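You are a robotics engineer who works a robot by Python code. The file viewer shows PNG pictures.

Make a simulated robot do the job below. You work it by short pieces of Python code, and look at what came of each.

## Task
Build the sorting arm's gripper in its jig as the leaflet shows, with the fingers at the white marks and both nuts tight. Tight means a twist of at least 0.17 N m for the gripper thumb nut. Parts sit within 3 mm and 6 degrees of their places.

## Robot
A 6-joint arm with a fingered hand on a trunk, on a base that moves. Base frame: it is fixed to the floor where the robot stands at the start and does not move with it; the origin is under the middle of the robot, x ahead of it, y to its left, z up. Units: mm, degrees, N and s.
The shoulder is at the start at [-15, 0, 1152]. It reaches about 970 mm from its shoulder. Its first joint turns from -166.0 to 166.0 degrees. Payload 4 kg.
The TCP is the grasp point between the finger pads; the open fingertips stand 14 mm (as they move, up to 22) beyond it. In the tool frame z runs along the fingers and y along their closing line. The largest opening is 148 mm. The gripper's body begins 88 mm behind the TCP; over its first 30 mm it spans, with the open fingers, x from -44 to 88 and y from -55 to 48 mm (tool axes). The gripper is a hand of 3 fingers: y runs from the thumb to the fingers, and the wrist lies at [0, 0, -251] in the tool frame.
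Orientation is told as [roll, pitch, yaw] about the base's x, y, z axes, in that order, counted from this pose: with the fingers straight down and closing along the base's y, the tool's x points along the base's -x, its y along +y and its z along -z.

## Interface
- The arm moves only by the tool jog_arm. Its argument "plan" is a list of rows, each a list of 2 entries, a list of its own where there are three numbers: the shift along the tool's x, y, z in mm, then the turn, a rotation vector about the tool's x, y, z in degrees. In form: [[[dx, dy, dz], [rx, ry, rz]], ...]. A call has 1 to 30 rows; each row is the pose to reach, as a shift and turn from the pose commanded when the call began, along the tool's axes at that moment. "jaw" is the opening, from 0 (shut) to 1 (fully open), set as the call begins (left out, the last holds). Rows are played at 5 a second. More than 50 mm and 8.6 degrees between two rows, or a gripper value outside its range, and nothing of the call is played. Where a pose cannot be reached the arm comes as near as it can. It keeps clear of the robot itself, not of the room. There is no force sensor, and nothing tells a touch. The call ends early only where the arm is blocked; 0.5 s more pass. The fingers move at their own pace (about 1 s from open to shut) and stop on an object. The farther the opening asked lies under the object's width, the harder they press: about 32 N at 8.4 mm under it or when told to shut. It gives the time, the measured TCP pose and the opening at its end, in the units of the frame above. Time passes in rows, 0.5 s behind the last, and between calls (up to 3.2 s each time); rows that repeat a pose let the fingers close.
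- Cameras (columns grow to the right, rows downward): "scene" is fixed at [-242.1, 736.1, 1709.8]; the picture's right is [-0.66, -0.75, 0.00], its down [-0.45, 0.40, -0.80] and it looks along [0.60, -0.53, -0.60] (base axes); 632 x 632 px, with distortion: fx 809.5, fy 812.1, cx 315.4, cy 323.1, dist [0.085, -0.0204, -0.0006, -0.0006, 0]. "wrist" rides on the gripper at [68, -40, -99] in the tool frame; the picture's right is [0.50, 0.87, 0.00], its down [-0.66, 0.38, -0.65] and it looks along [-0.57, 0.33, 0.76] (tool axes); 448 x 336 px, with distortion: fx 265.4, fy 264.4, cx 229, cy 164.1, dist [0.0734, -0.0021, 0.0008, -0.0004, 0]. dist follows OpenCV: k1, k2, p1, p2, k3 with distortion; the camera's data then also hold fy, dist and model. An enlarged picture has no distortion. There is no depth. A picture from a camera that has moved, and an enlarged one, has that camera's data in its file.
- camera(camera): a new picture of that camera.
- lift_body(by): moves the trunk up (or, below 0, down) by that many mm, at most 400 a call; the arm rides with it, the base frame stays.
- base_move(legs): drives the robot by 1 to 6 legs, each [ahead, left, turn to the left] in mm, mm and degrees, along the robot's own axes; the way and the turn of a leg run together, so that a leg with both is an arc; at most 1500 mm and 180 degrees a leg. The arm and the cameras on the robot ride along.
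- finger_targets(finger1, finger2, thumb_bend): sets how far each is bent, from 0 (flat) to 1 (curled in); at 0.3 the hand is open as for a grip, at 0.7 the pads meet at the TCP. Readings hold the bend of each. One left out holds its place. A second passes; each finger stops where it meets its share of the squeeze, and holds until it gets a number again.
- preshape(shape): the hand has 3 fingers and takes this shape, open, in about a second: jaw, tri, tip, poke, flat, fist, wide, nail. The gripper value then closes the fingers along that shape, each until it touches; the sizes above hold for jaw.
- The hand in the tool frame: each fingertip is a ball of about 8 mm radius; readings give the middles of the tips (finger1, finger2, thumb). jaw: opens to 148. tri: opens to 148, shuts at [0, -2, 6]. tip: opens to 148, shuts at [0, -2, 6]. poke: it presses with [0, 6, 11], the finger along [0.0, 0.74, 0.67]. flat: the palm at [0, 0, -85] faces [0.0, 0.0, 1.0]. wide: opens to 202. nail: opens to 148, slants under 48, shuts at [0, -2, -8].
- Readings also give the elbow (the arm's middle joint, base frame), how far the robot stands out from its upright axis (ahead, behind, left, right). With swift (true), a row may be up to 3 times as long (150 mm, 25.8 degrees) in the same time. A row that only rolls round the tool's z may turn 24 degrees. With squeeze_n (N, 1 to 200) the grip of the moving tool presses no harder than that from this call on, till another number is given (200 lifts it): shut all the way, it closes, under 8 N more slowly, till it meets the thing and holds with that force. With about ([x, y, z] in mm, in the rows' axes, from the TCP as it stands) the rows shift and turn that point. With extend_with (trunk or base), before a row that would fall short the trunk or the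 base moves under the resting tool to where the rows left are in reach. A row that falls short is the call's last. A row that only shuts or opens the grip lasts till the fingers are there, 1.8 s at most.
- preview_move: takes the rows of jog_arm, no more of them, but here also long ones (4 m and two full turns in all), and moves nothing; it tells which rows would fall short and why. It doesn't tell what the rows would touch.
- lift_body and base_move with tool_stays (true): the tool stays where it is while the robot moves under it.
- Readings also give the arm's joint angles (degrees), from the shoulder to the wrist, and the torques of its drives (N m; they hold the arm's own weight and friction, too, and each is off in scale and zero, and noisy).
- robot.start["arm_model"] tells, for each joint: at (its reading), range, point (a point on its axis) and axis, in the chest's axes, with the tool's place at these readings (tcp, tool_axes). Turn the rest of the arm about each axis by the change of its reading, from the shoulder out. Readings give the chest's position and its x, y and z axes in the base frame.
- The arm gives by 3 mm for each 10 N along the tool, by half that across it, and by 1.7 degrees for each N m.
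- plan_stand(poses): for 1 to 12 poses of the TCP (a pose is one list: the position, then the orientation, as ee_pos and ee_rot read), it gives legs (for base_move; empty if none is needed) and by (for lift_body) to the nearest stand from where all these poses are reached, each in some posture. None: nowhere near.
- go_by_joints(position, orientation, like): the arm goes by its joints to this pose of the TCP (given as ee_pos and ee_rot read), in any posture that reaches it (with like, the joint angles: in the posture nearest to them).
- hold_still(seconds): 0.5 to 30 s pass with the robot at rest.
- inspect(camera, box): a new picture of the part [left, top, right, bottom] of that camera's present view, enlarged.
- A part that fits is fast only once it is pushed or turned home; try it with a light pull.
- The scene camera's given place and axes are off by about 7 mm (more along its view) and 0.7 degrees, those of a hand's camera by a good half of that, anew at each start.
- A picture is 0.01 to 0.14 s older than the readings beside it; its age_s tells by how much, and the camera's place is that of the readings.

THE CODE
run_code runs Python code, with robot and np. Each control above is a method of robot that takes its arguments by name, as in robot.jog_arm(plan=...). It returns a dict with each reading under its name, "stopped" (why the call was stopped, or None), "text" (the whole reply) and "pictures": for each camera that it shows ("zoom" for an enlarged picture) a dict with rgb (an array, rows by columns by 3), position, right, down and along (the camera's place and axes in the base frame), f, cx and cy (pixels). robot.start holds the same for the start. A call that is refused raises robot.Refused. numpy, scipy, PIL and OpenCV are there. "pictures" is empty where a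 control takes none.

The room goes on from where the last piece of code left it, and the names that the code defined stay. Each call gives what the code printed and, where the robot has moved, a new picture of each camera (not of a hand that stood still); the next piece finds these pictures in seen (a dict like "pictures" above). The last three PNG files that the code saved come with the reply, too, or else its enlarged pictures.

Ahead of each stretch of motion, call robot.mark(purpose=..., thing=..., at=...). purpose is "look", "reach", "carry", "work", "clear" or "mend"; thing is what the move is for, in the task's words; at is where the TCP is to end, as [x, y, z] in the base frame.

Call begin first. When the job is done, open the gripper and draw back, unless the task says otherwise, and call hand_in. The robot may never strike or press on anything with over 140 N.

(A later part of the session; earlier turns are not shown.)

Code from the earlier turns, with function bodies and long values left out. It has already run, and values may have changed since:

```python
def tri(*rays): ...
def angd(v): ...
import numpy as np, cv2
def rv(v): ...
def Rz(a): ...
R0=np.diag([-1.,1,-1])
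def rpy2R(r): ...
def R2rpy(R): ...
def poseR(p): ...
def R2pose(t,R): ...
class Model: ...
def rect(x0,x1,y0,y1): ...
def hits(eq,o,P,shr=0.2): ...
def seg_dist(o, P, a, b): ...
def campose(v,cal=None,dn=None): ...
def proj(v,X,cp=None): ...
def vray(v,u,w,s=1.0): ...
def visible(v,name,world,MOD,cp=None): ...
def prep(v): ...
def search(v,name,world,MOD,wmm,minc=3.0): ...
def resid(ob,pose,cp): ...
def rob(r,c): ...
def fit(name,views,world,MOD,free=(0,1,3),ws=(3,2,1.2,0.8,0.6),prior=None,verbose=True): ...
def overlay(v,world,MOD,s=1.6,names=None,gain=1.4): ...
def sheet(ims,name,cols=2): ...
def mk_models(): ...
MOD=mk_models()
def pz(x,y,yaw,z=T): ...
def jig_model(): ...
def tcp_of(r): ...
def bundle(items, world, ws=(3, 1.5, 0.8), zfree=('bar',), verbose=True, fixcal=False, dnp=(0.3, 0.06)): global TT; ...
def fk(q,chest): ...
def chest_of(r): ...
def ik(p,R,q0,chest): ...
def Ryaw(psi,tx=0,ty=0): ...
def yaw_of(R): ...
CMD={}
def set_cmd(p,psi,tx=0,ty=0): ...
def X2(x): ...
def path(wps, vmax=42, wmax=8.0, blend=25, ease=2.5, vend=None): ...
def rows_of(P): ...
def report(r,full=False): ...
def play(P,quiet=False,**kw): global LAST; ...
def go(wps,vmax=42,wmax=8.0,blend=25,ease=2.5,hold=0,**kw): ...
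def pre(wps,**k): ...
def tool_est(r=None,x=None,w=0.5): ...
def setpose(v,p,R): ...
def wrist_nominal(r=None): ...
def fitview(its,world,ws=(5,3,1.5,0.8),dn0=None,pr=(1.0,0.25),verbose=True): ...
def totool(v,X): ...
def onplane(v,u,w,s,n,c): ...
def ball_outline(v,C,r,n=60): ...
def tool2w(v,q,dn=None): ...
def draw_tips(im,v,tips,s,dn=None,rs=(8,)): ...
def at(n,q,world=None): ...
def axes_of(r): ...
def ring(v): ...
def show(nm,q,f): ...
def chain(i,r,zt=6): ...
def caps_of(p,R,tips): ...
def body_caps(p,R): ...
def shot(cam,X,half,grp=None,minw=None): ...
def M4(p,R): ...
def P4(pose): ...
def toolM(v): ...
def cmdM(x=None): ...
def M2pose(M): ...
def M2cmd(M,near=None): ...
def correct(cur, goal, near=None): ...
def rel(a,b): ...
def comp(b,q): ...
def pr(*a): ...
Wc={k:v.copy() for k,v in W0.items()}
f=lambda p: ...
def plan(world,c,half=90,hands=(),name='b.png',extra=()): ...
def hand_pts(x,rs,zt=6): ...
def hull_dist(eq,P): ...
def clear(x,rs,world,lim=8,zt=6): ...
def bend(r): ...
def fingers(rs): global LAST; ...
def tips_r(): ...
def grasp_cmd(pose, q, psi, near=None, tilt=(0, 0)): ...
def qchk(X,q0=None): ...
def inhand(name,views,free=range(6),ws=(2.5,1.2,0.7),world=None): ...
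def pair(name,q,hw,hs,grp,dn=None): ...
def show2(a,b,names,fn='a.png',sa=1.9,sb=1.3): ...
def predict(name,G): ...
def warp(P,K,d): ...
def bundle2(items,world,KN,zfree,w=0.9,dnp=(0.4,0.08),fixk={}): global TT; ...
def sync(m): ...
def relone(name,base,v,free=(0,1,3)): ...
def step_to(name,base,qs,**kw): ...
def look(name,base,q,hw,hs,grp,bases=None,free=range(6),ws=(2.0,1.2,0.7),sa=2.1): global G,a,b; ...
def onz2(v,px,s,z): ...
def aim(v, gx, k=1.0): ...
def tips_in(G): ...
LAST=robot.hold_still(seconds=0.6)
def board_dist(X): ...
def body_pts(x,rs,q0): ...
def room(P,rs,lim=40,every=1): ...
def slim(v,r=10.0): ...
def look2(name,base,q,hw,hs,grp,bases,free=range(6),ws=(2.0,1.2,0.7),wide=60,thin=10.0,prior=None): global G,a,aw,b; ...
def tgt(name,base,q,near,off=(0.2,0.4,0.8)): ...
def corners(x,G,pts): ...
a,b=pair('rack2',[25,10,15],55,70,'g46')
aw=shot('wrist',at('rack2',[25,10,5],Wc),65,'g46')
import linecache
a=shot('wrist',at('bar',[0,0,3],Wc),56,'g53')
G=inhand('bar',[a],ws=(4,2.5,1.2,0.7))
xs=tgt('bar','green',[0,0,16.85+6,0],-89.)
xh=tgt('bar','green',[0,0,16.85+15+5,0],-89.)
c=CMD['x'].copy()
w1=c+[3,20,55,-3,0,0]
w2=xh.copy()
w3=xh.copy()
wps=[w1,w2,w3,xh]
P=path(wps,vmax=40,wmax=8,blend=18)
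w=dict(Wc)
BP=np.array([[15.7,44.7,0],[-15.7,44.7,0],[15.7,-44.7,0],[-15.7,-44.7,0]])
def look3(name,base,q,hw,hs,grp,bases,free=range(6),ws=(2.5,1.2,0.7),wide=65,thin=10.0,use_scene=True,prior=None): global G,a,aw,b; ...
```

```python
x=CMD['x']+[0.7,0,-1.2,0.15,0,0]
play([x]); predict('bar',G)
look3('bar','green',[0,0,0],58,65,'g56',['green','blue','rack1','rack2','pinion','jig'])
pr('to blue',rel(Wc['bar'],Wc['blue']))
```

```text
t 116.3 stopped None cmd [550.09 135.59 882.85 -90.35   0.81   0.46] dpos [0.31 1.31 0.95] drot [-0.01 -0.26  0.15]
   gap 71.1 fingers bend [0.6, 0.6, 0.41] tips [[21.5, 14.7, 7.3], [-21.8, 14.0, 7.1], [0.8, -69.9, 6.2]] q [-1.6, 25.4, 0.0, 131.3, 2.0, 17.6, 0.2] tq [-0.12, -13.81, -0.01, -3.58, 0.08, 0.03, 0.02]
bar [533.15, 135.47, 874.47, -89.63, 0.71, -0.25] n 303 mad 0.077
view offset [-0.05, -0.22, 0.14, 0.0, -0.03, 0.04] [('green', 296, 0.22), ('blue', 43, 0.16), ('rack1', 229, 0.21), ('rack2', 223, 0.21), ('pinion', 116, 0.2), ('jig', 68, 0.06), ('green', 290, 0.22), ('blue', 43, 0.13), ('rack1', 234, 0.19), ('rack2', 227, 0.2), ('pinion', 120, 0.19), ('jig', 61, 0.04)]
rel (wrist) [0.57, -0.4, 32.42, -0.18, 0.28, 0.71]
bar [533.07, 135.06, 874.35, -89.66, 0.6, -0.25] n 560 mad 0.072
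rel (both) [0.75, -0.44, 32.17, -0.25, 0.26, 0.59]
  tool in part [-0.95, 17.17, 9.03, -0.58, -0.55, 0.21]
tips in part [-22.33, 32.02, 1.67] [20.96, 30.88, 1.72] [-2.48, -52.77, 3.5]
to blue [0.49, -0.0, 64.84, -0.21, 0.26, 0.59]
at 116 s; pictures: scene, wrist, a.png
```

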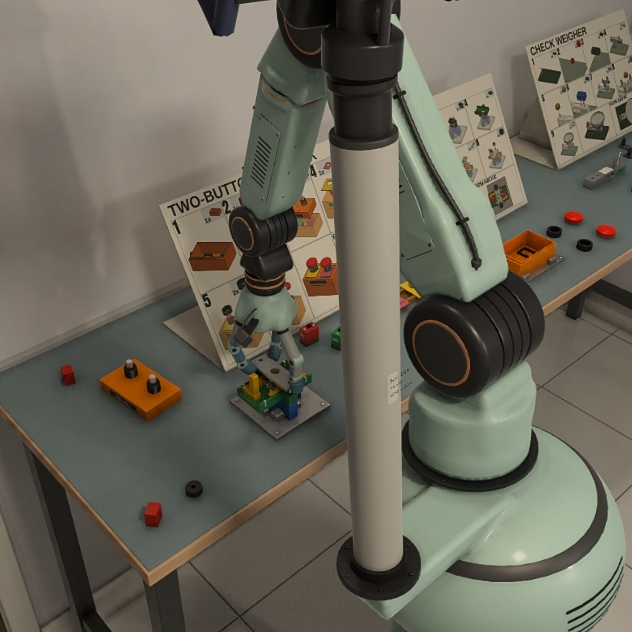

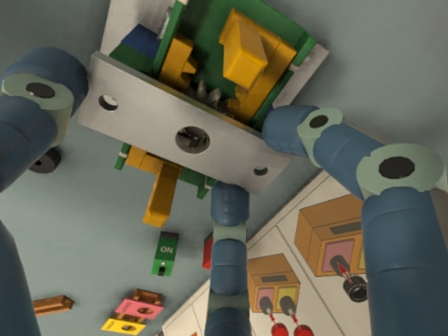

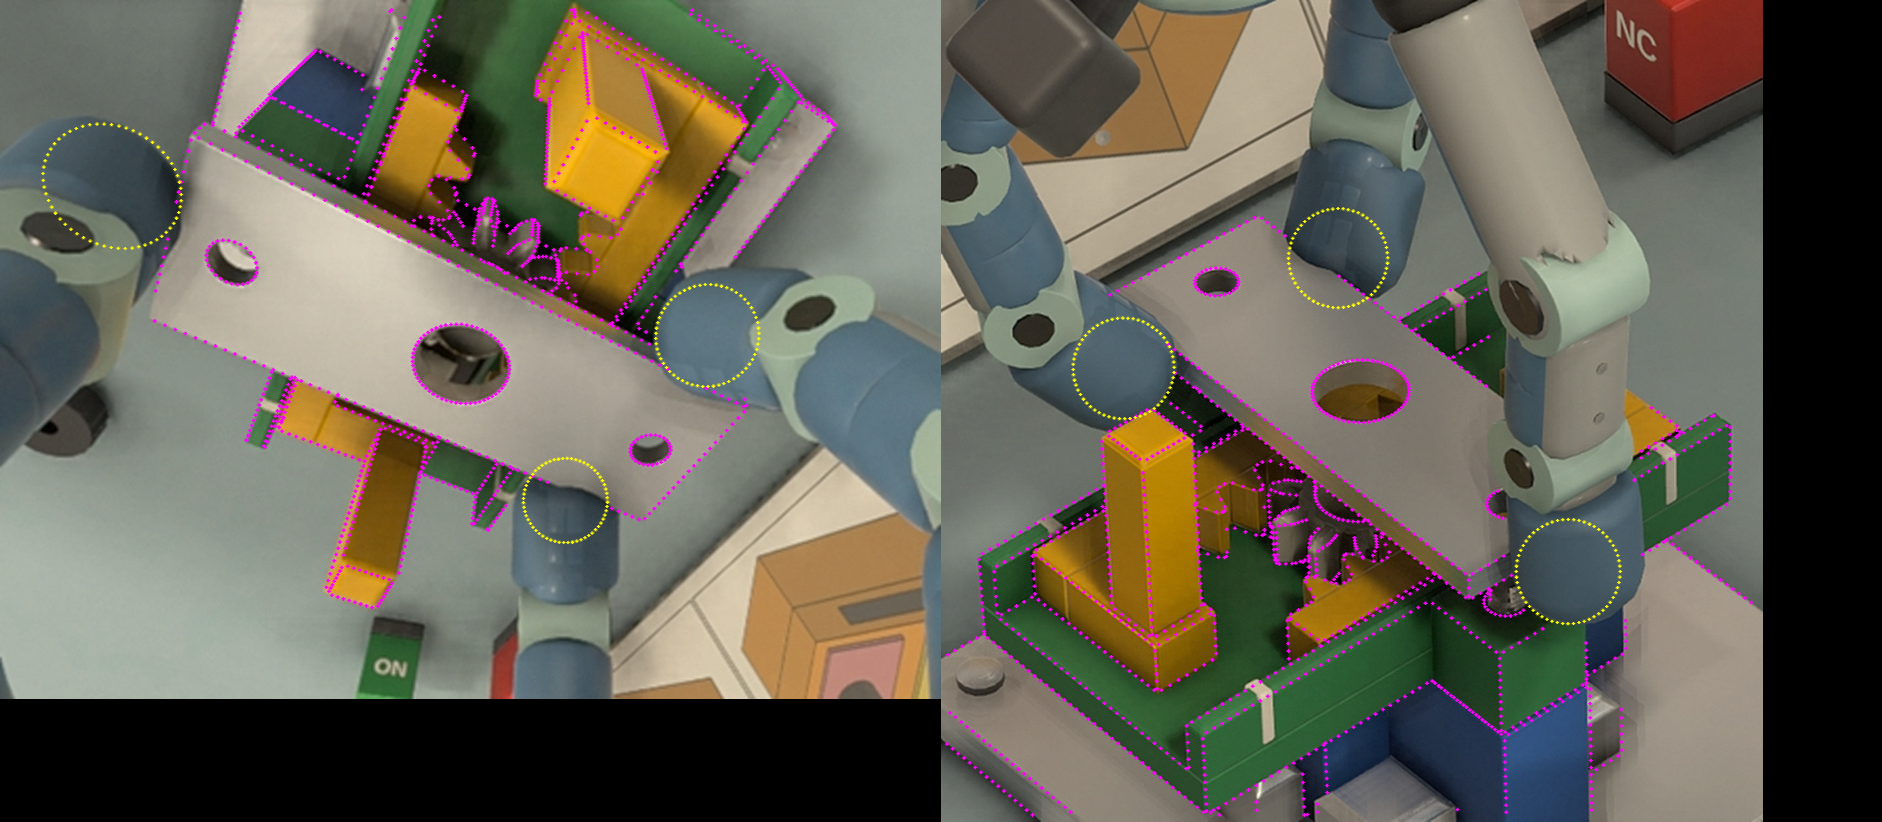

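```python
x=CMD['x']+[0.05,0.45,0,0.15,0,0]
play([x,x+[0,0,-1.2,0,0,0],x+[0,0,-2.8,0,0,0],x+[0,0,-4.5,0,0,0]]); predict('bar',G)
look3('bar','green',[0,0,0],58,65,'g57',['green','blue','rack1','rack2','pinion','jig'])
pr('to blue',rel(Wc['bar'],Wc['blue']))
```

```text
t 117.3 stopped None cmd [550.14 136.04 878.35 -90.2    0.81   0.46] dpos [0.16 0.36 0.15] drot [-0.11 -0.16 -0.1 ]
   gap 71.1 fingers bend [0.6, 0.6, 0.41] tips [[21.5, 14.7, 7.3], [-21.8, 14.0, 7.1], [0.8, -69.9, 6.2]] q [-1.7, 26.1, 0.0, 131.2, 2.0, 17.1, 0.3] tq [0.14, -13.78, -0.24, -3.11, 0.11, 0.05, -0.02]
bar [533.1, 135.45, 869.6, -89.59, 0.66, -0.21] n 301 mad 0.083
view offset [0.59, 0.49, 1.17, 0.01, -0.09, 0.03] [('green', 293, 0.26), ('blue', 40, 0.15), ('rack1', 240, 0.23), ('rack2', 220, 0.2), ('pinion', 101, 0.21), ('jig', 66, 0.07), ('green', 285, 0.24), ('blue', 40, 0.11), ('rack1', 242, 0.23), ('rack2', 220, 0.19), ('pinion', 102, 0.22), ('jig', 61, 0.05)]
rel (wrist) [-0.11, 0.2, 28.56, -0.15, 0.31, 0.68]
bar [533.67, 135.77, 870.54, -89.66, 0.62, -0.23] n 565 mad 0.069
rel (both) [0.05, 0.17, 28.37, -0.25, 0.24, 0.62]
  tool in part [-0.93, 17.18, 8.97, -0.56, -0.52, 0.15]
tips in part [-22.31, 32.03, 1.59] [20.98, 30.91, 1.68] [-2.43, -52.76, 3.4]
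to blue [-0.21, 0.61, 61.03, -0.22, 0.24, 0.62]
at 117 s; pictures: scene, wrist, a.png
```

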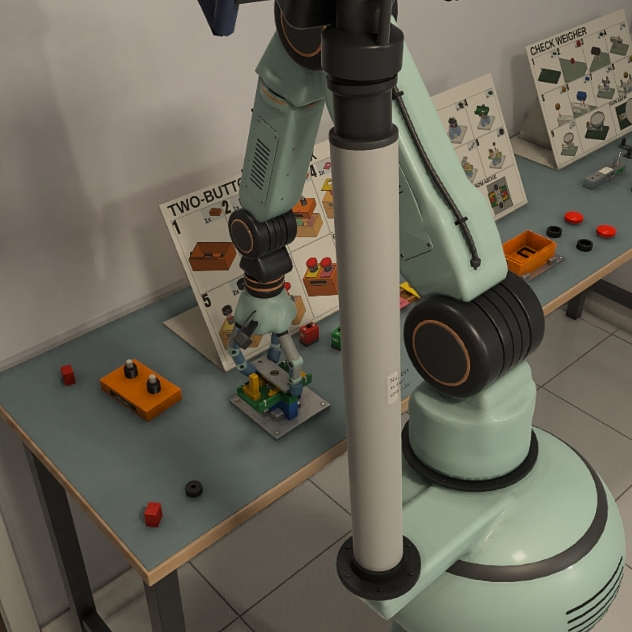

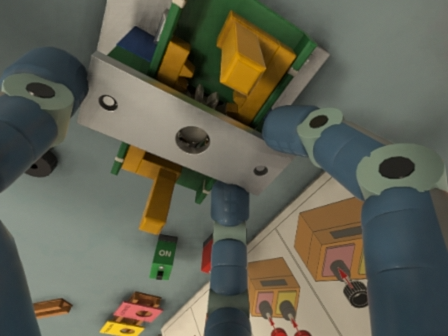

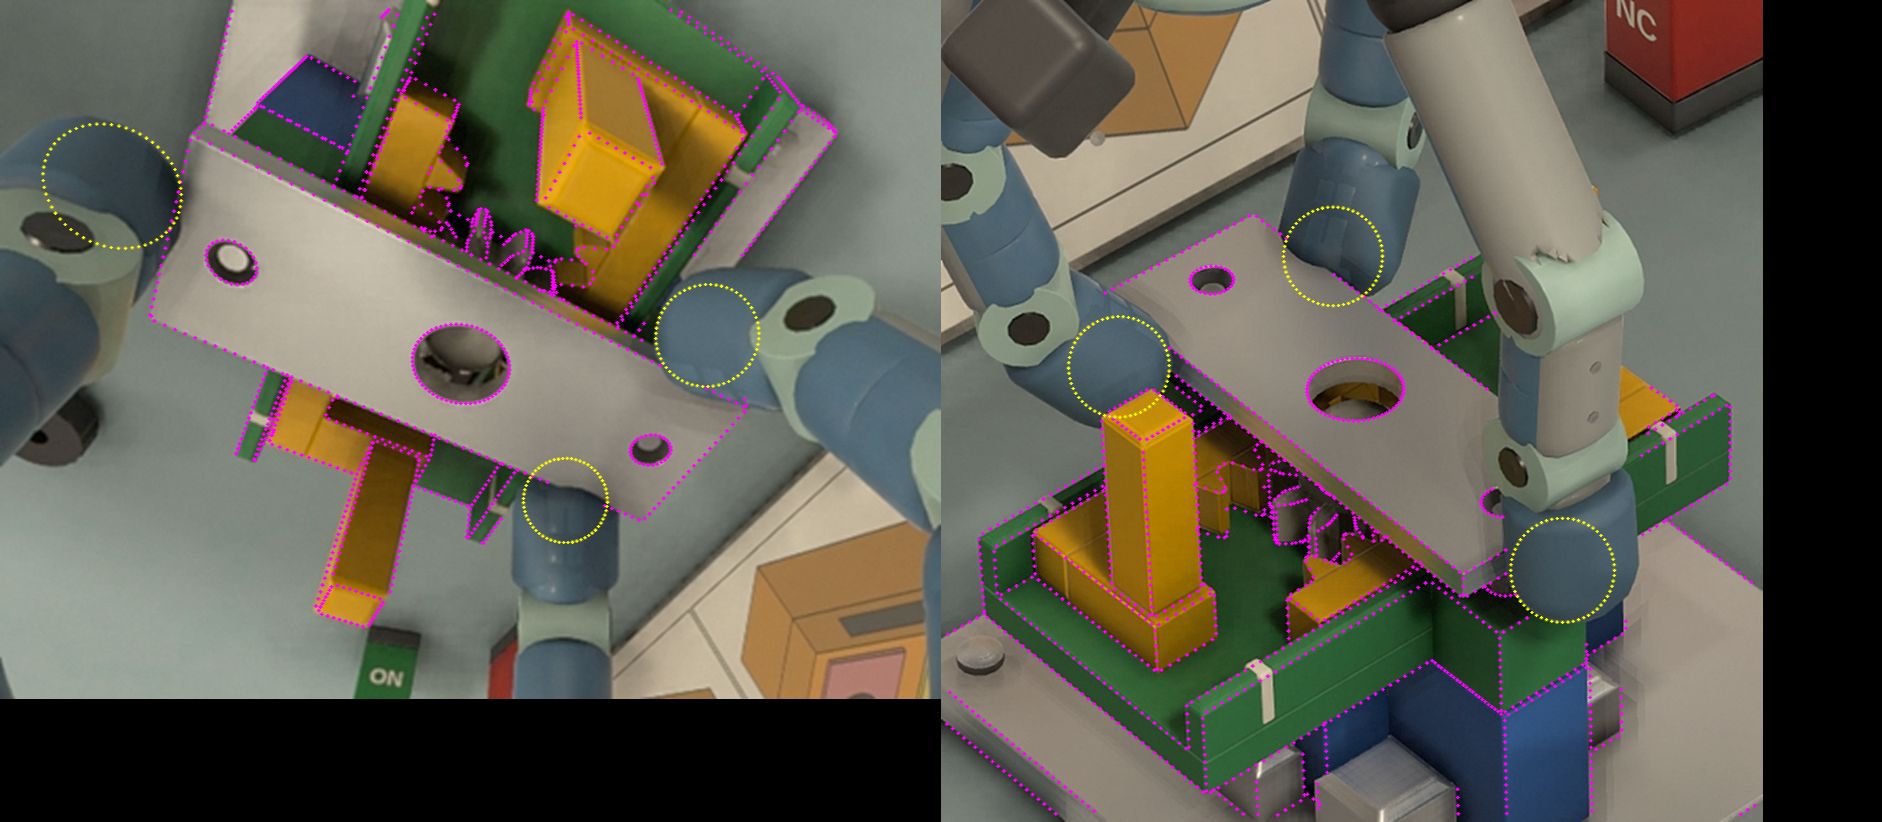

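```python
x=CMD['x']+[-0.15,0,0,0,0,0]
play([x+[0,0,-2,0,0,0],x+[0,0,-4.2,0,0,0],x+[0,0,-6.3,0,0,0]]); predict('bar',G)
look3('bar','green',[0,0,0],58,65,'g58',['green','blue','rack1','rack2','jig'])
pr('to blue',rel(Wc['bar'],Wc['blue']))
```

```text
t 118.4 stopped None cmd [549.99 136.04 872.05 -90.2    0.81   0.46] dpos [ 0.91 -0.64  3.25] drot [-0.21 -0.46 -0.21]
   gap 71.7 fingers bend [0.6, 0.61, 0.39] tips [[23.2, 12.4, 7.1], [-21.0, 12.8, 6.7], [0.0, -71.1, 5.7]] q [-1.7, 26.9, 0.0, 131.1, 1.6, 16.1, 0.7] tq [-0.15, -11.52, -0.09, -1.87, 0.22, 0.66, -0.09]
bar [531.57, 135.67, 865.22, -88.64, -1.21, -0.34] n 267 mad 0.063
view offset [1.61, 0.17, 0.62, 0.03, 0.02, -0.1] [('green', 221, 0.44), ('blue', 78, 0.49), ('rack1', 229, 0.57), ('rack2', 156, 0.39), ('jig', 55, 0.21), ('green', 248, 0.42), ('blue', 78, 0.32), ('rack1', 251, 0.24), ('rack2', 204, 0.32), ('jig', 57, 0.36)]
rel (wrist) [-0.06, -0.33, 23.67, 0.67, 0.3, -1.18]
bar [533.18, 135.4, 865.08, -88.82, -1.89, -0.0] n 442 mad 0.128
rel (both) [0.41, -0.33, 22.9, 0.59, -0.02, -1.89]
  tool in part [0.2, 18.87, 9.22, -1.57, -0.19, 2.62]
tips in part [-22.95, 31.89, 3.13] [21.22, 31.07, 1.51] [-2.0, -52.22, 3.86]
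to blue [0.15, 0.11, 55.57, 0.63, -0.02, -1.89]
at 119 s; pictures: scene, wrist, a.png
```

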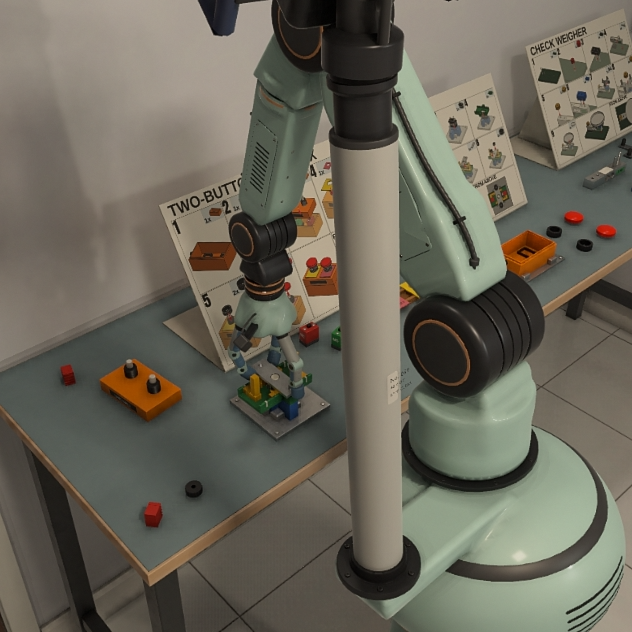

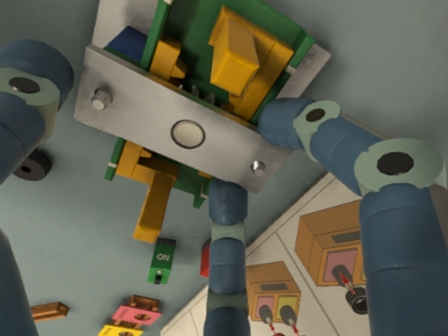

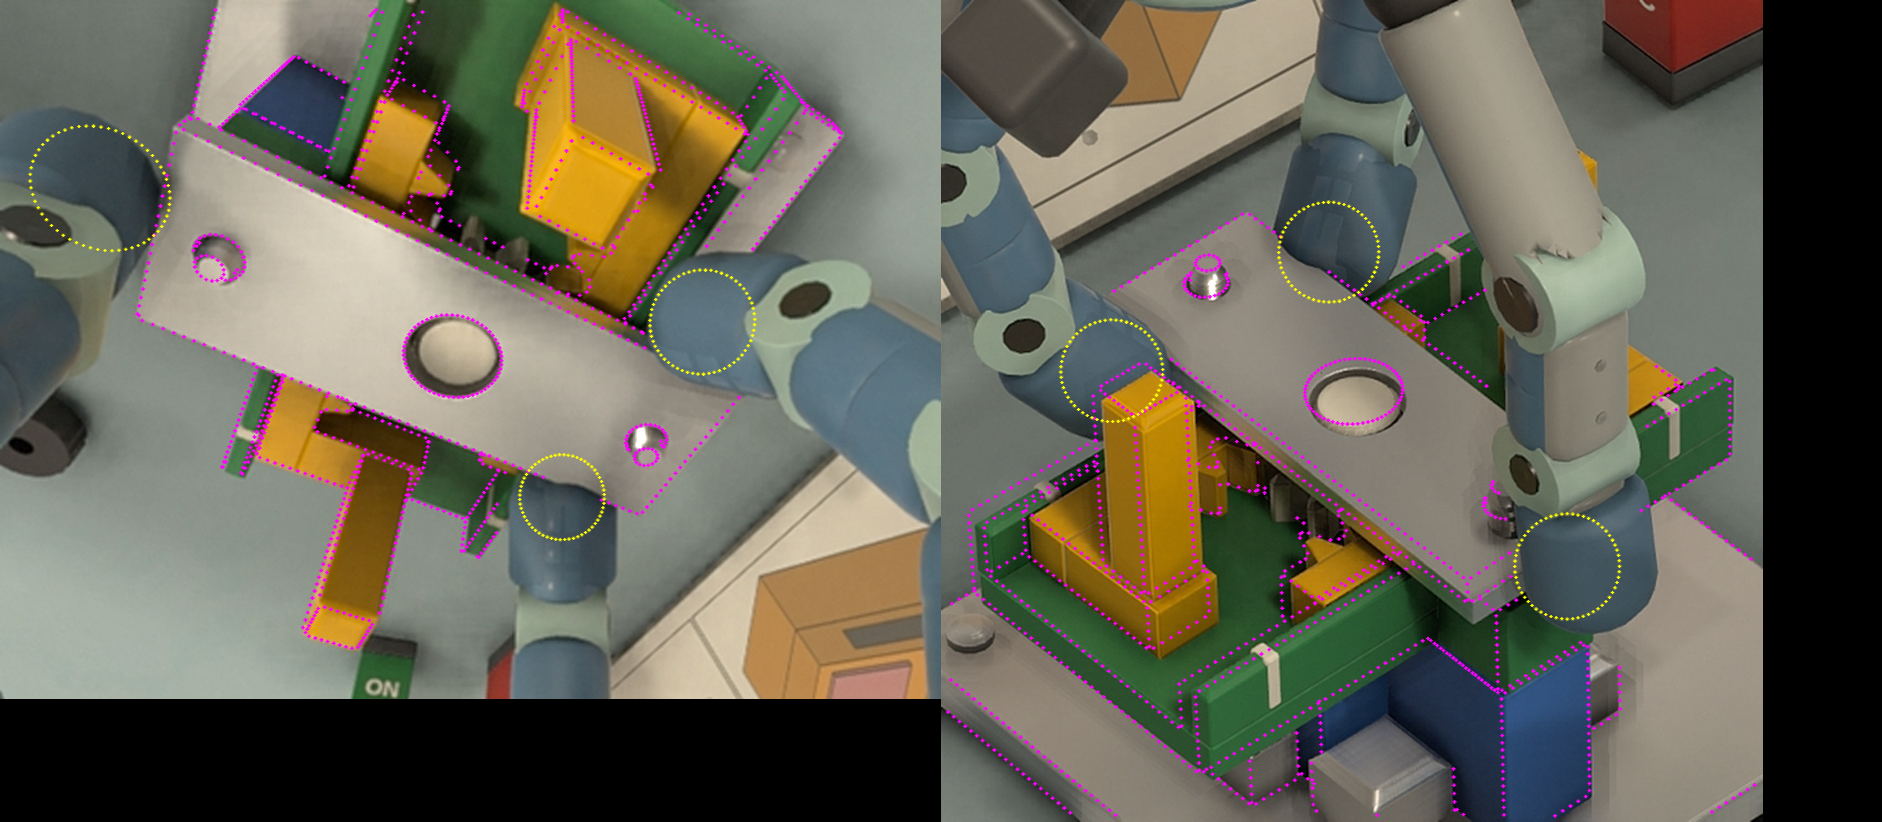

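```python
c=CMD['x'].copy(); up=c+[-3,-2,46,6,0,0]; up[4:]=0
robot.mark(purpose='clear',thing='bar',at=[float(v) for v in up[:3]])
P=[c+[0,0,1.5,0,0,0],c+[0,0,2,0,0,0],c+[0,0,2.5,0,0,0]]; 
CMD['x']=P[-1].copy(); P+=list(path([up],vmax=24,ease=2)); CMD['x']=c
play(P,jaw=0.95)
b1=shot('scene',at('green',[0,0,15],Wc),75); a=shot('wrist',at('green',[0,0,20],Wc),62,'g59'); slim(a); slim(b1)
Wc['bar']=comp(Wc['green'],[0.1,-0.2,16.85,0])
fitview([(a,['jig','blue'])],Wc,ws=(2.5,1.2,0.7),pr=(1.0,0.1))
for n in ('blue','green','bar','rack1','rack2'):
    w={k:q.copy() for k,q in Wc.items()}; fit(n,[a,b1],w,MOD,free=range(6) if n in('green','bar') else (0,1,3),ws=(2.5,1.5,0.7)); Wc[n]=w[n]
for n in ('bar','rack1','rack2'): pr(n,'rel',rel(Wc[n],Wc['green']))
show2(a,b1,['green','bar','rack1','rack2','blue'],sa=2.1)
```

```text
t 120.4 stopped None cmd [546.99 134.04 918.05 -84.2    0.     0.  ] dpos [ 0.01 -0.04  2.95] drot [0.1  0.01 0.1 ]
   gap 141.5 jaw bend [0.32, 0.32, 0.31] tips [[68.0, 38.9, 5.4], [-68.8, 39.6, 6.5], [0.8, -78.3, 6.4]] q [-1.7, 19.4, 0.0, 132.1, -0.1, 22.6, -3.9] tq [0.16, -12.32, 0.08, -3.7, 0.12, 0.07, -0.03]
view offset [0.48, 0.28, -0.41, -0.0, 0.06, -0.04] [('jig', 142, 0.07), ('blue', 93, 0.39)]
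blue [532.48, 135.76, 809.51, -89.05, 0.0, 0.0] n 263 mad 0.082
green [532.14, 135.75, 841.98, -88.18, -0.17, 0.56] n 691 mad 0.125
bar [532.75, 136.06, 859.48, -88.62, -0.93, -0.18] n 598 mad 0.091
rack1 [533.72, 93.81, 848.86, 92.34, 0.37, 0.11] n 460 mad 0.119
rack2 [530.66, 177.37, 848.88, -87.54, 0.0, 0.0] n 443 mad 0.154
bar rel [-0.25, 0.44, 17.5, -0.44, 0.71, -0.78]
rack1 rel [41.98, 0.19, 6.76, -179.47, 0.46, 0.53]
rack2 rel [-41.63, -0.23, 7.01, 0.65, 0.56, 0.16]
at 120 s; pictures: scene, wrist, a.png
```

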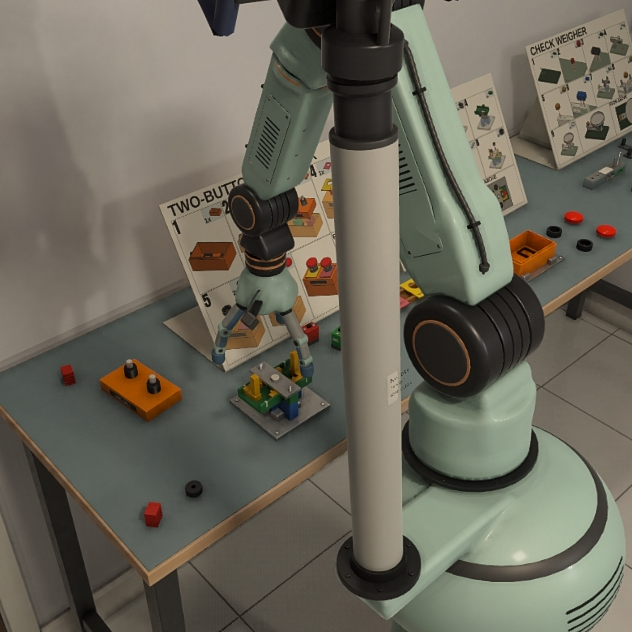

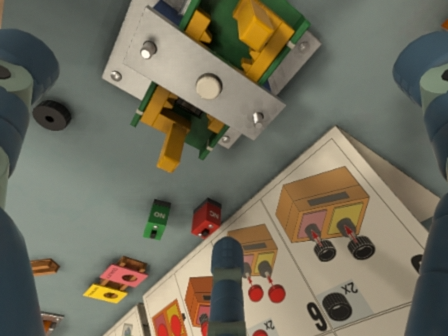

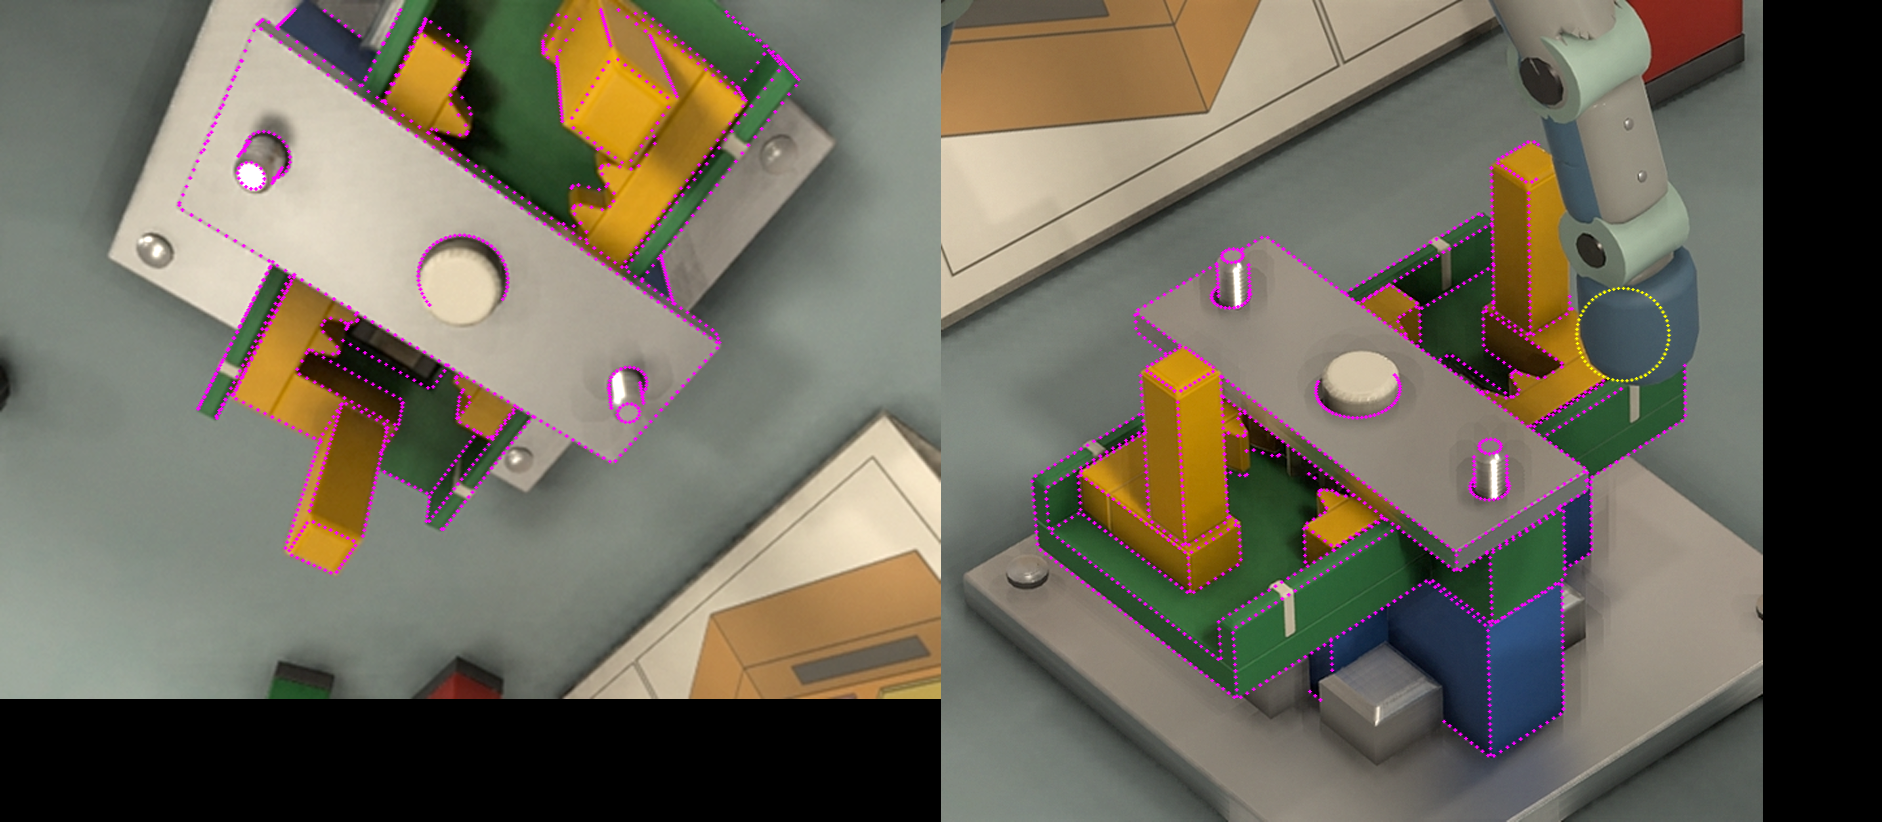

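```python
s1=shot('scene',at('blue',[0,-36,56],Wc),24); s2=shot('scene',at('blue',[0,36,56],Wc),24)
w1_=shot('wrist',at('blue',[0,-36,56],Wc),22,'g59'); w2_=shot('wrist',at('blue',[0,36,56],Wc),22,'g59')
n1=shot('wrist',at('nut1',[0,0,5],Wc),22,'g59'); n2=shot('scene',at('nut2',[0,0,5],Wc),24)
for v in (w1_,w2_,n1): v['dn']=a['dn']
sheet([overlay(s1,Wc,MOD,1.0,[]),overlay(s2,Wc,MOD,1.0,[]),overlay(n2,Wc,MOD,1.0,[],gain=2.2),overlay(w1_,Wc,MOD,1.4,[]),overlay(w2_,Wc,MOD,1.4,[]),overlay(n1,Wc,MOD,1.4,['nut1'],gain=2.2)],'a.png',cols=3)
print(MOD['nut1'].cyl, MOD['blue'].cyl)
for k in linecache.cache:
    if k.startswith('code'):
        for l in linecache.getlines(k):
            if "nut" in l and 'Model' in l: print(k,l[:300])
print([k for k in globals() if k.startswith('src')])
import re
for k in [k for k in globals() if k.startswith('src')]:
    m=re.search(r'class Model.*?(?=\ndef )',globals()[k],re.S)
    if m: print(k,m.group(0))
```

```text
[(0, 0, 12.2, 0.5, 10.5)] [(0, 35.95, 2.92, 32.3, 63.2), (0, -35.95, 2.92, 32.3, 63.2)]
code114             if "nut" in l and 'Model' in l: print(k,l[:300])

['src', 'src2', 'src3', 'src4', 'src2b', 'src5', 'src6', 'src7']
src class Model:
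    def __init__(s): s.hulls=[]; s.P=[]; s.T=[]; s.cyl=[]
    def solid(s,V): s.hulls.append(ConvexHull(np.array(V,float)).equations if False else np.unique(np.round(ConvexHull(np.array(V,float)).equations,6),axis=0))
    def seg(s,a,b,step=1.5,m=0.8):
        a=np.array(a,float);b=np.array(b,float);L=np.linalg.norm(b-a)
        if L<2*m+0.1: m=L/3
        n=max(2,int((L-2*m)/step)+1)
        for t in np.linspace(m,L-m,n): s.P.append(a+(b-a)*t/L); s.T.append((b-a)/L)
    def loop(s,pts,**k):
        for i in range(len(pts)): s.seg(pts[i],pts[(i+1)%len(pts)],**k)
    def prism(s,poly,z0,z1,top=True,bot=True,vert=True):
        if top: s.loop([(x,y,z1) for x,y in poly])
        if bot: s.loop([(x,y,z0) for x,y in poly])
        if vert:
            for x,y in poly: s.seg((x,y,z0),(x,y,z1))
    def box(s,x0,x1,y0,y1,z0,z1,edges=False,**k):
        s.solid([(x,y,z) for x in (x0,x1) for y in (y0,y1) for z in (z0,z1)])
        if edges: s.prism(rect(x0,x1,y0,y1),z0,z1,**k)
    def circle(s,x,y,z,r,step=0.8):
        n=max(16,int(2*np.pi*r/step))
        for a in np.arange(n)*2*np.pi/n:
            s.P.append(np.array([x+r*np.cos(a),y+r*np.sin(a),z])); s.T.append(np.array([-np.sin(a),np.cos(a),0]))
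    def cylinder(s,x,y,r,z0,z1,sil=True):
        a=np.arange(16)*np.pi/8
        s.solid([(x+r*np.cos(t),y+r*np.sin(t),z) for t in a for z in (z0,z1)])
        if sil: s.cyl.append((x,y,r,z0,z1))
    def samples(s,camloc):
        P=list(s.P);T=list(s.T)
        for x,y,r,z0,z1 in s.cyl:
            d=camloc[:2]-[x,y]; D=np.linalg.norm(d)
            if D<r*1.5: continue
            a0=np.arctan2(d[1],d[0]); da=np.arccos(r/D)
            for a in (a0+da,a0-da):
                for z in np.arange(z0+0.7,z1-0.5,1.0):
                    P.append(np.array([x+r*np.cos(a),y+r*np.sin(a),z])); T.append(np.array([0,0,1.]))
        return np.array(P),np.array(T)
at 120 s; pictures: a.png
```

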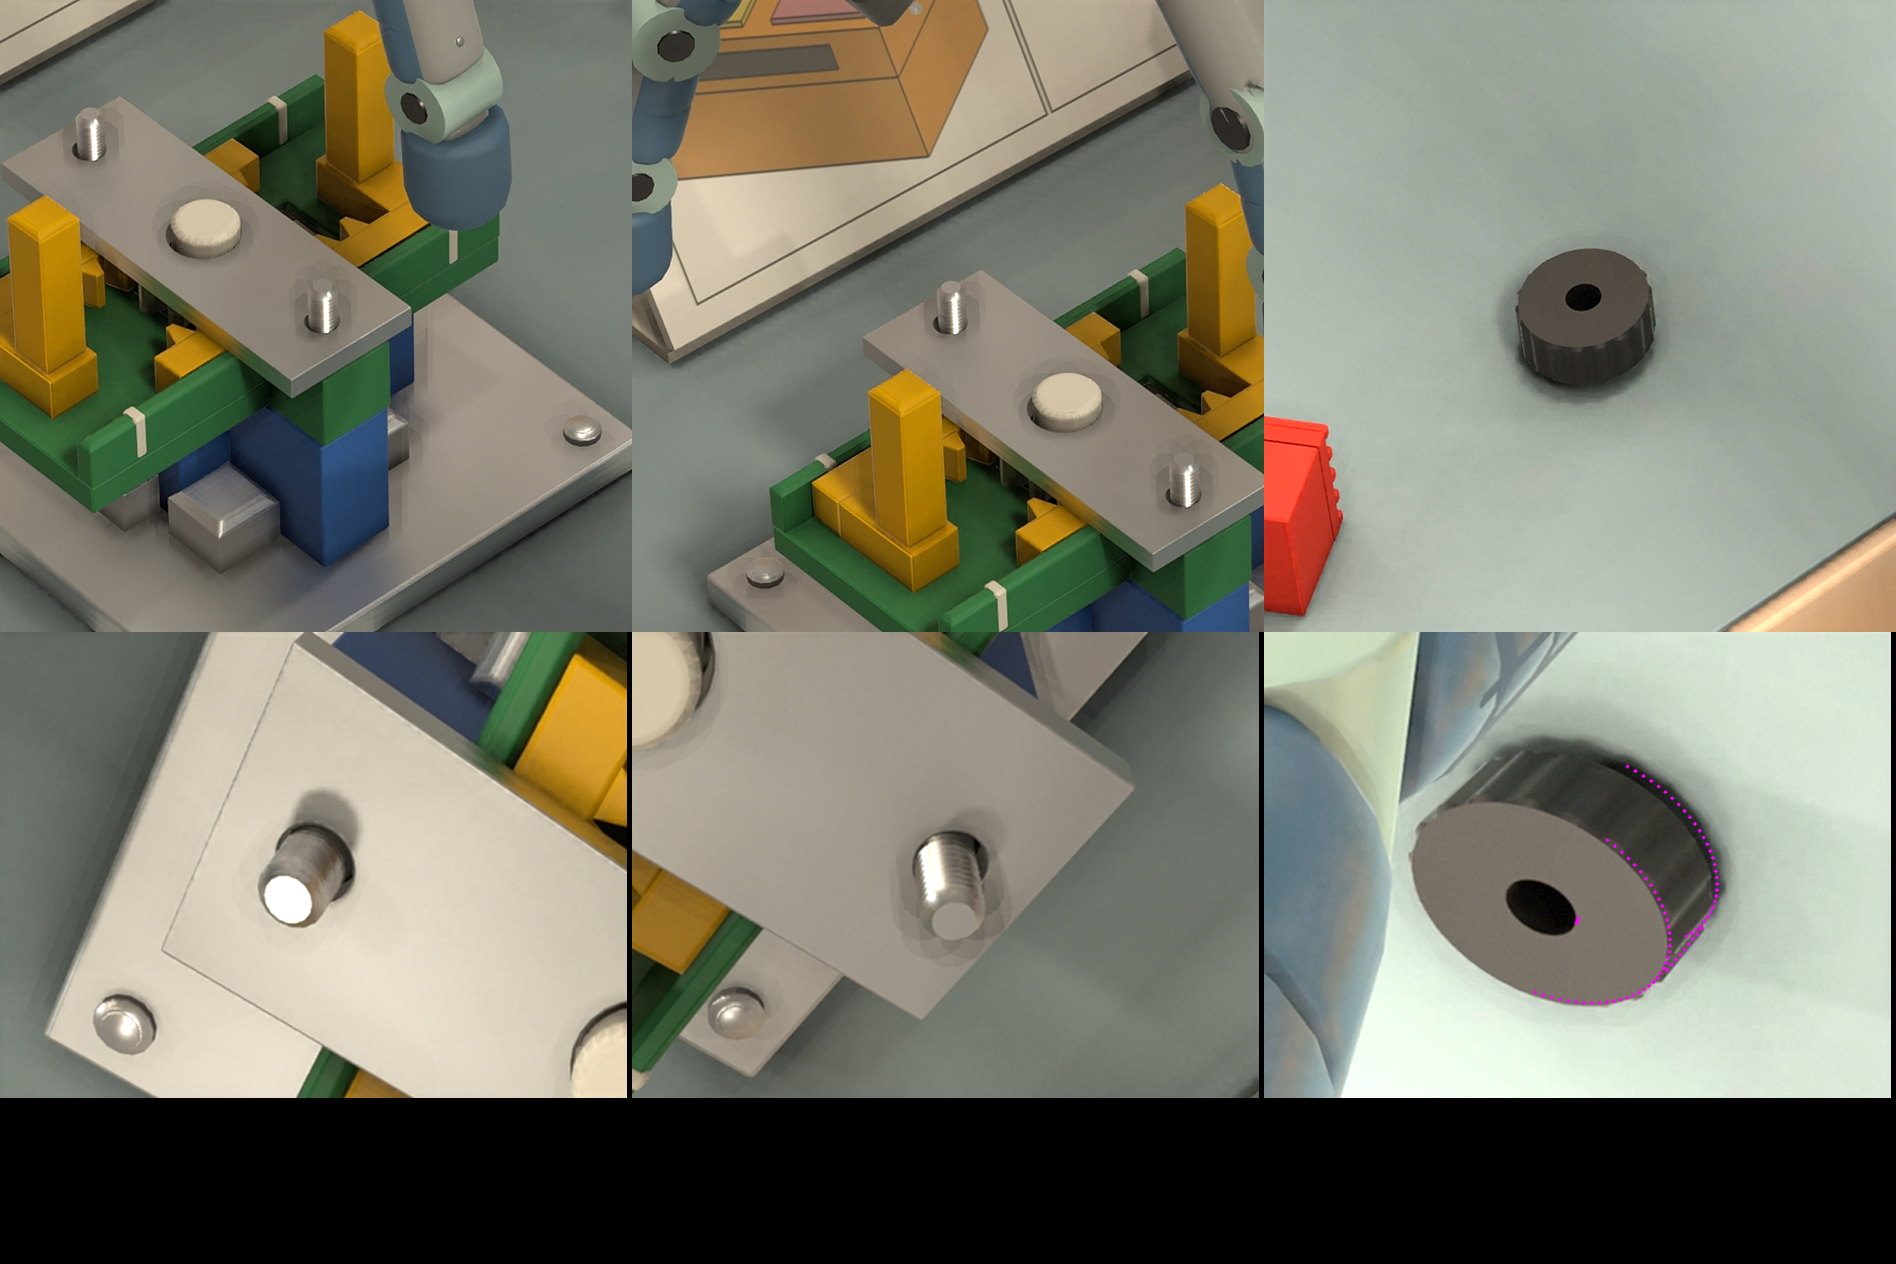

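```python
def tri2(obs):
    A=np.zeros((3,3));B=np.zeros(3);L=[]
    for v,u,w,s in obs:
        p,d=vray(v,u,w,s); M=np.eye(3)-np.outer(d,d); A+=M;B+=M@p;L.append((p,M))
    X=np.linalg.solve(A,B); return X,[round(float(np.linalg.norm(M@(X-p))),2) for p,M in L]
for nm,o in (('near',[(w1_,288,268,1.4),(s1,322,287,1)]),('far',[(w2_,323,288,1.4),(s2,318,288,1)])):
    X,e=tri2(o); pr(nm,X,e)
    for v,u,w,s in o:
        p,d=vray(v,u,w,s); pr('   on z=873.9',p+d*(873.9-p[2])/d[2])
pr(at('blue',[0,-35.95,64.4],Wc),at('blue',[0,35.95,64.4],Wc))
for n,ps in (('nut1',(50,0)),('nut2',(70,100))):
    for psi in ps:
        X=[np.r_[Wc[n][:2],z,psi,0,0] for z in (900,870,850,835,825,816)]
        q0=np.array(LAST['joint angles'],float); q0[6]=-psi-90
        print(n,psi); print(qchk(X,q0).round(1))
for xx in (496.6,568.4):
    q0=np.array(LAST['joint angles'],float); q0[6]=-160
    print(qchk([[xx,135.5,z,75] for z in (905,890,879)],q0).round(1))
print(robot.start['arm_model'])
```

```text
near [496.79, 134.78, 873.06] [0.18, 0.18]
   on z=873.9 [496.78, 134.96, 873.9]
   on z=873.9 [496.04, 135.59, 873.9]
far [569.42, 135.78, 872.35] [0.11, 0.11]
   on z=873.9 [568.73, 136.57, 873.9]
   on z=873.9 [567.89, 136.8, 873.9]
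[496.53, 135.16, 873.91] [568.42, 136.36, 873.91]
nut1 50
[[  22.4   18.   145.2   10.9   11.7 -172.9    0. ]
 [  22.2   24.   144.9   20.8    6.1 -182.6    0. ]
 [  22.1   28.1  144.4   44.9    3.1 -206.7    0. ]
 [  22.    31.1  143.9   99.4    2.2 -261.     0. ]
 [  21.9   33.2  143.5  132.4    2.9 -294.1    0. ]
 [  21.8   35.   143.   147.4    4.  -309.     0. ]]
nut1 0
[[  22.4   18.   145.2   10.9   11.7 -122.9    0. ]
 [  22.2   24.   144.9   20.8    6.1 -132.6    0. ]
 [  22.1   28.1  144.4   45.     3.1 -156.7    0. ]
 [  22.    31.1  143.9   99.5    2.2 -211.2    0. ]
 [  21.9   33.2  143.5  132.5    2.9 -244.1    0. ]
 [  21.8   35.   143.   147.5    4.  -259.1    0. ]]
nut2 70
[[ -36.8   23.7  132.4  -10.4   19.5 -113.3    0. ]
 [ -36.5   28.6  132.2  -13.4   15.  -110.5    0. ]
 [ -36.3   31.9  131.8  -16.4   12.2 -107.6    0. ]
 [ -36.2   34.4  131.3  -19.5   10.2 -104.5    0. ]
 [ -36.1   36.1  130.9  -22.2    9.  -101.9    0. ]
 [ -36.    37.6  130.6  -25.3    7.9  -98.8    0. ]]
nut2 100
[[ -36.8   23.7  132.4  -10.4   19.5 -143.3    0. ]
 [ -36.5   28.6  132.2  -13.4   15.  -140.5    0. ]
 [ -36.3   31.9  131.8  -16.4   12.2 -137.6    0. ]
 [ -36.2   34.4  131.3  -19.5   10.2 -134.5    0. ]
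 [ -36.1   36.1  130.9  -22.2    9.  -131.9    0. ]
 [ -36.    37.6  130.6  -25.3    7.9 -128.8    0. ]]
[[  -2.4   18.1  141.2   -0.9   14.9 -161.6    0. ]
 [  -2.4   20.9  141.2   -1.1   12.1 -161.4    0. ]
 [  -2.3   23.   141.1   -1.3   10.2 -161.2    0. ]]
[[  -1.9   23.6  128.2   -0.5   22.4 -162.5    0. ]
 [  -1.9   25.9  128.2   -0.5   20.2 -162.4    0. ]
 [  -1.9   27.5  128.1   -0.6   18.6 -162.4    0. ]]
{'at': [31.75, -12.27, 0.0, 127.19, 3.49, 60.21, -123.36], 'range': [[-164.0, 164.0], [-84.0, 118.0], [0.0, 0.0], [2.0, 147.0], [-164.0, 164.0], [-115.0, 115.0], [-172.0, 172.0]], 'point': [[30.0, 0.0, -167.5], [30.0, 0.0, 0.0], [9.7, 12.6, 109.8], [-6.0, 22.3, 373.9], [92.9, -38.9, 361.8], [274.1, -151.0, 262.8], [281.1, -151.0, 193.1]], 'axis': [[0.0, 0.0, -1.0], [0.5262, 0.8504, 0.0], [0.0, 0.0, 0.0], [0.5262, 0.8504, 0.0], [0.7712, -0.4772, -0.4214], [0.5471, 0.8353, 0.0553], [0.1005, 0.0, -0.9949]], 'slides': [False, False, False, False, False, False, False], 'tcp': [299.3, -151.0, 13.4], 'tool_axes': [[-0.9949, -0.0001, -0.1005], [-0.0001, 1.0, 0.0], [0.1005, 0.0, -0.9949]]}
at 120 s; pictures: none, as the robot has not moved
```

```python
STUD={'near':np.array([496.65,135.05,873.3]),'far':np.array([568.8,136.15,873.3])}
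xg=np.array([Wc['nut2'][0]-0.1,Wc['nut2'][1]-0.4,817.0,60,0,0])
wps=[np.array([505,245,912,-5,0,0]),xg+[0,0,35,-10,0,0],xg]
P=path(wps,vmax=36,wmax=16,blend=22,ease=2.5); print(len(P))
w={k:q for k,q in Wc.items() if k!='nut2'}
for i,x in enumerate(P): print(np.round(x).tolist(),[t for t in clear(x,[max(27,79-20*i)]*3,w,9) if t[1]])
robot.mark(purpose='reach',thing='first thumb nut',at=[float(v) for v in xg[:3]])
try:
    play(P,jaw=(2*27-16)/148); FASTROLL=True
except robot.Refused as e:
    print('refused',e); FASTROLL=False
```

```text
12
[544.0, 141.0, 918.0, -79.0, 0.0, 0.0] []
[539.0, 156.0, 917.0, -69.0, 0.0, 0.0] []
[531.0, 177.0, 916.0, -54.0, 0.0, 0.0] []
[523.0, 198.0, 915.0, -39.0, 0.0, 0.0] []
[515.0, 219.0, 913.0, -24.0, 0.0, 0.0] []
[507.0, 240.0, 911.0, -9.0, 0.0, 0.0] []
[499.0, 264.0, 900.0, 6.0, 0.0, 0.0] []
[490.0, 289.0, 884.0, 21.0, 0.0, 0.0] []
[482.0, 314.0, 867.0, 36.0, 0.0, 0.0] []
[474.0, 336.0, 846.0, 51.0, 0.0, 0.0] []
[474.0, 338.0, 825.0, 58.0, 0.0, 0.0] [('f2', {'pad1': 7.4})]
[474.0, 338.0, 817.0, 60.0, 0.0, 0.0] [('f1', {'table': 2.1}), ('f2', {'table': 2.1, 'pad1': 3.7}), ('th', {'table': 2.1})]
refused row 2 steps farther than a row can; nothing moved
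at 120 s; pictures: scene, wrist
```

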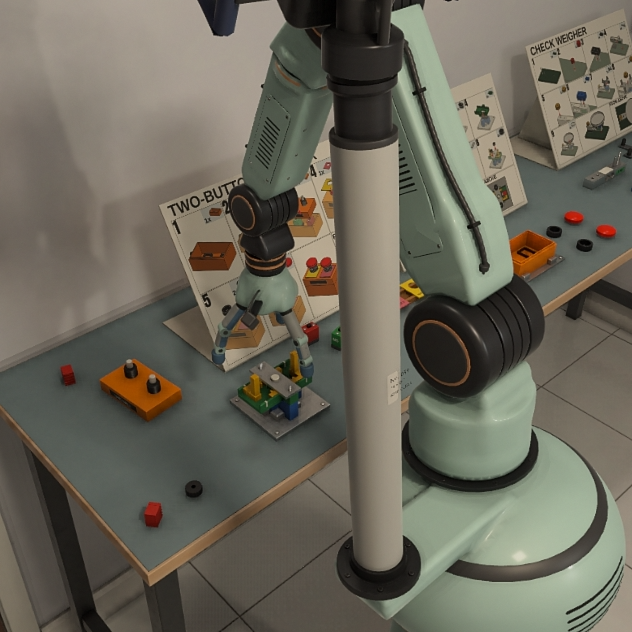

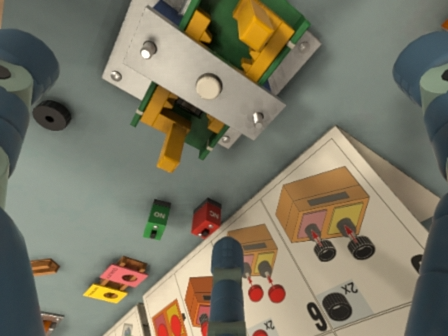

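```python
xg=np.array([Wc['nut2'][0]-0.1,Wc['nut2'][1]-0.4,817.0,30,0,0])
wps=[np.array([508,240,910,-30,0,0]),xg+[0,0,30,-12,0,0],xg]
P=path(wps,vmax=30,wmax=8.4,blend=22,ease=2.0); print(len(P))
for i,x in enumerate(P[-4:]): print(np.round(x).tolist(),[t for t in clear(x,[27]*3,w,12) if t[1]])
play(P,jaw=(2*27-16)/148)
a,b=pair('nut2',[0,0,5],26,40,'g60'); slim(a); slim(b)
show2(a,b,['nut2'],sa=2.1)
```

```text
16
[477.0, 328.0, 853.0, 13.0, 0.0, 0.0] []
[474.0, 337.0, 838.0, 21.0, 0.0, 0.0] []
[474.0, 338.0, 823.0, 28.0, 0.0, 0.0] [('f1', {'table': 8.0}), ('f2', {'table': 8.0}), ('th', {'table': 8.0})]
[474.0, 338.0, 817.0, 30.0, 0.0, 0.0] [('f1', {'table': 2.1}), ('f2', {'table': 2.1}), ('th', {'table': 2.1})]
t 124.0 stopped None cmd [473.55 337.82 817.    30.     0.     0.  ] dpos [-1.15 -0.02  1.1 ] drot [ 0.07  0.27 -0.1 ]
   gap 39.0 jaw bend [0.6, 0.6, 0.59] tips [[23.2, 12.4, 5.7], [-23.8, 12.8, 5.8], [0.1, -26.9, 6.6]] q [-36.0, 37.2, 0.0, 130.4, -22.0, 8.6, -62.1] tq [-1.2, -14.75, -0.01, -2.55, 0.04, 0.02, 0.0]
at 124 s; pictures: scene, wrist, a.png
```

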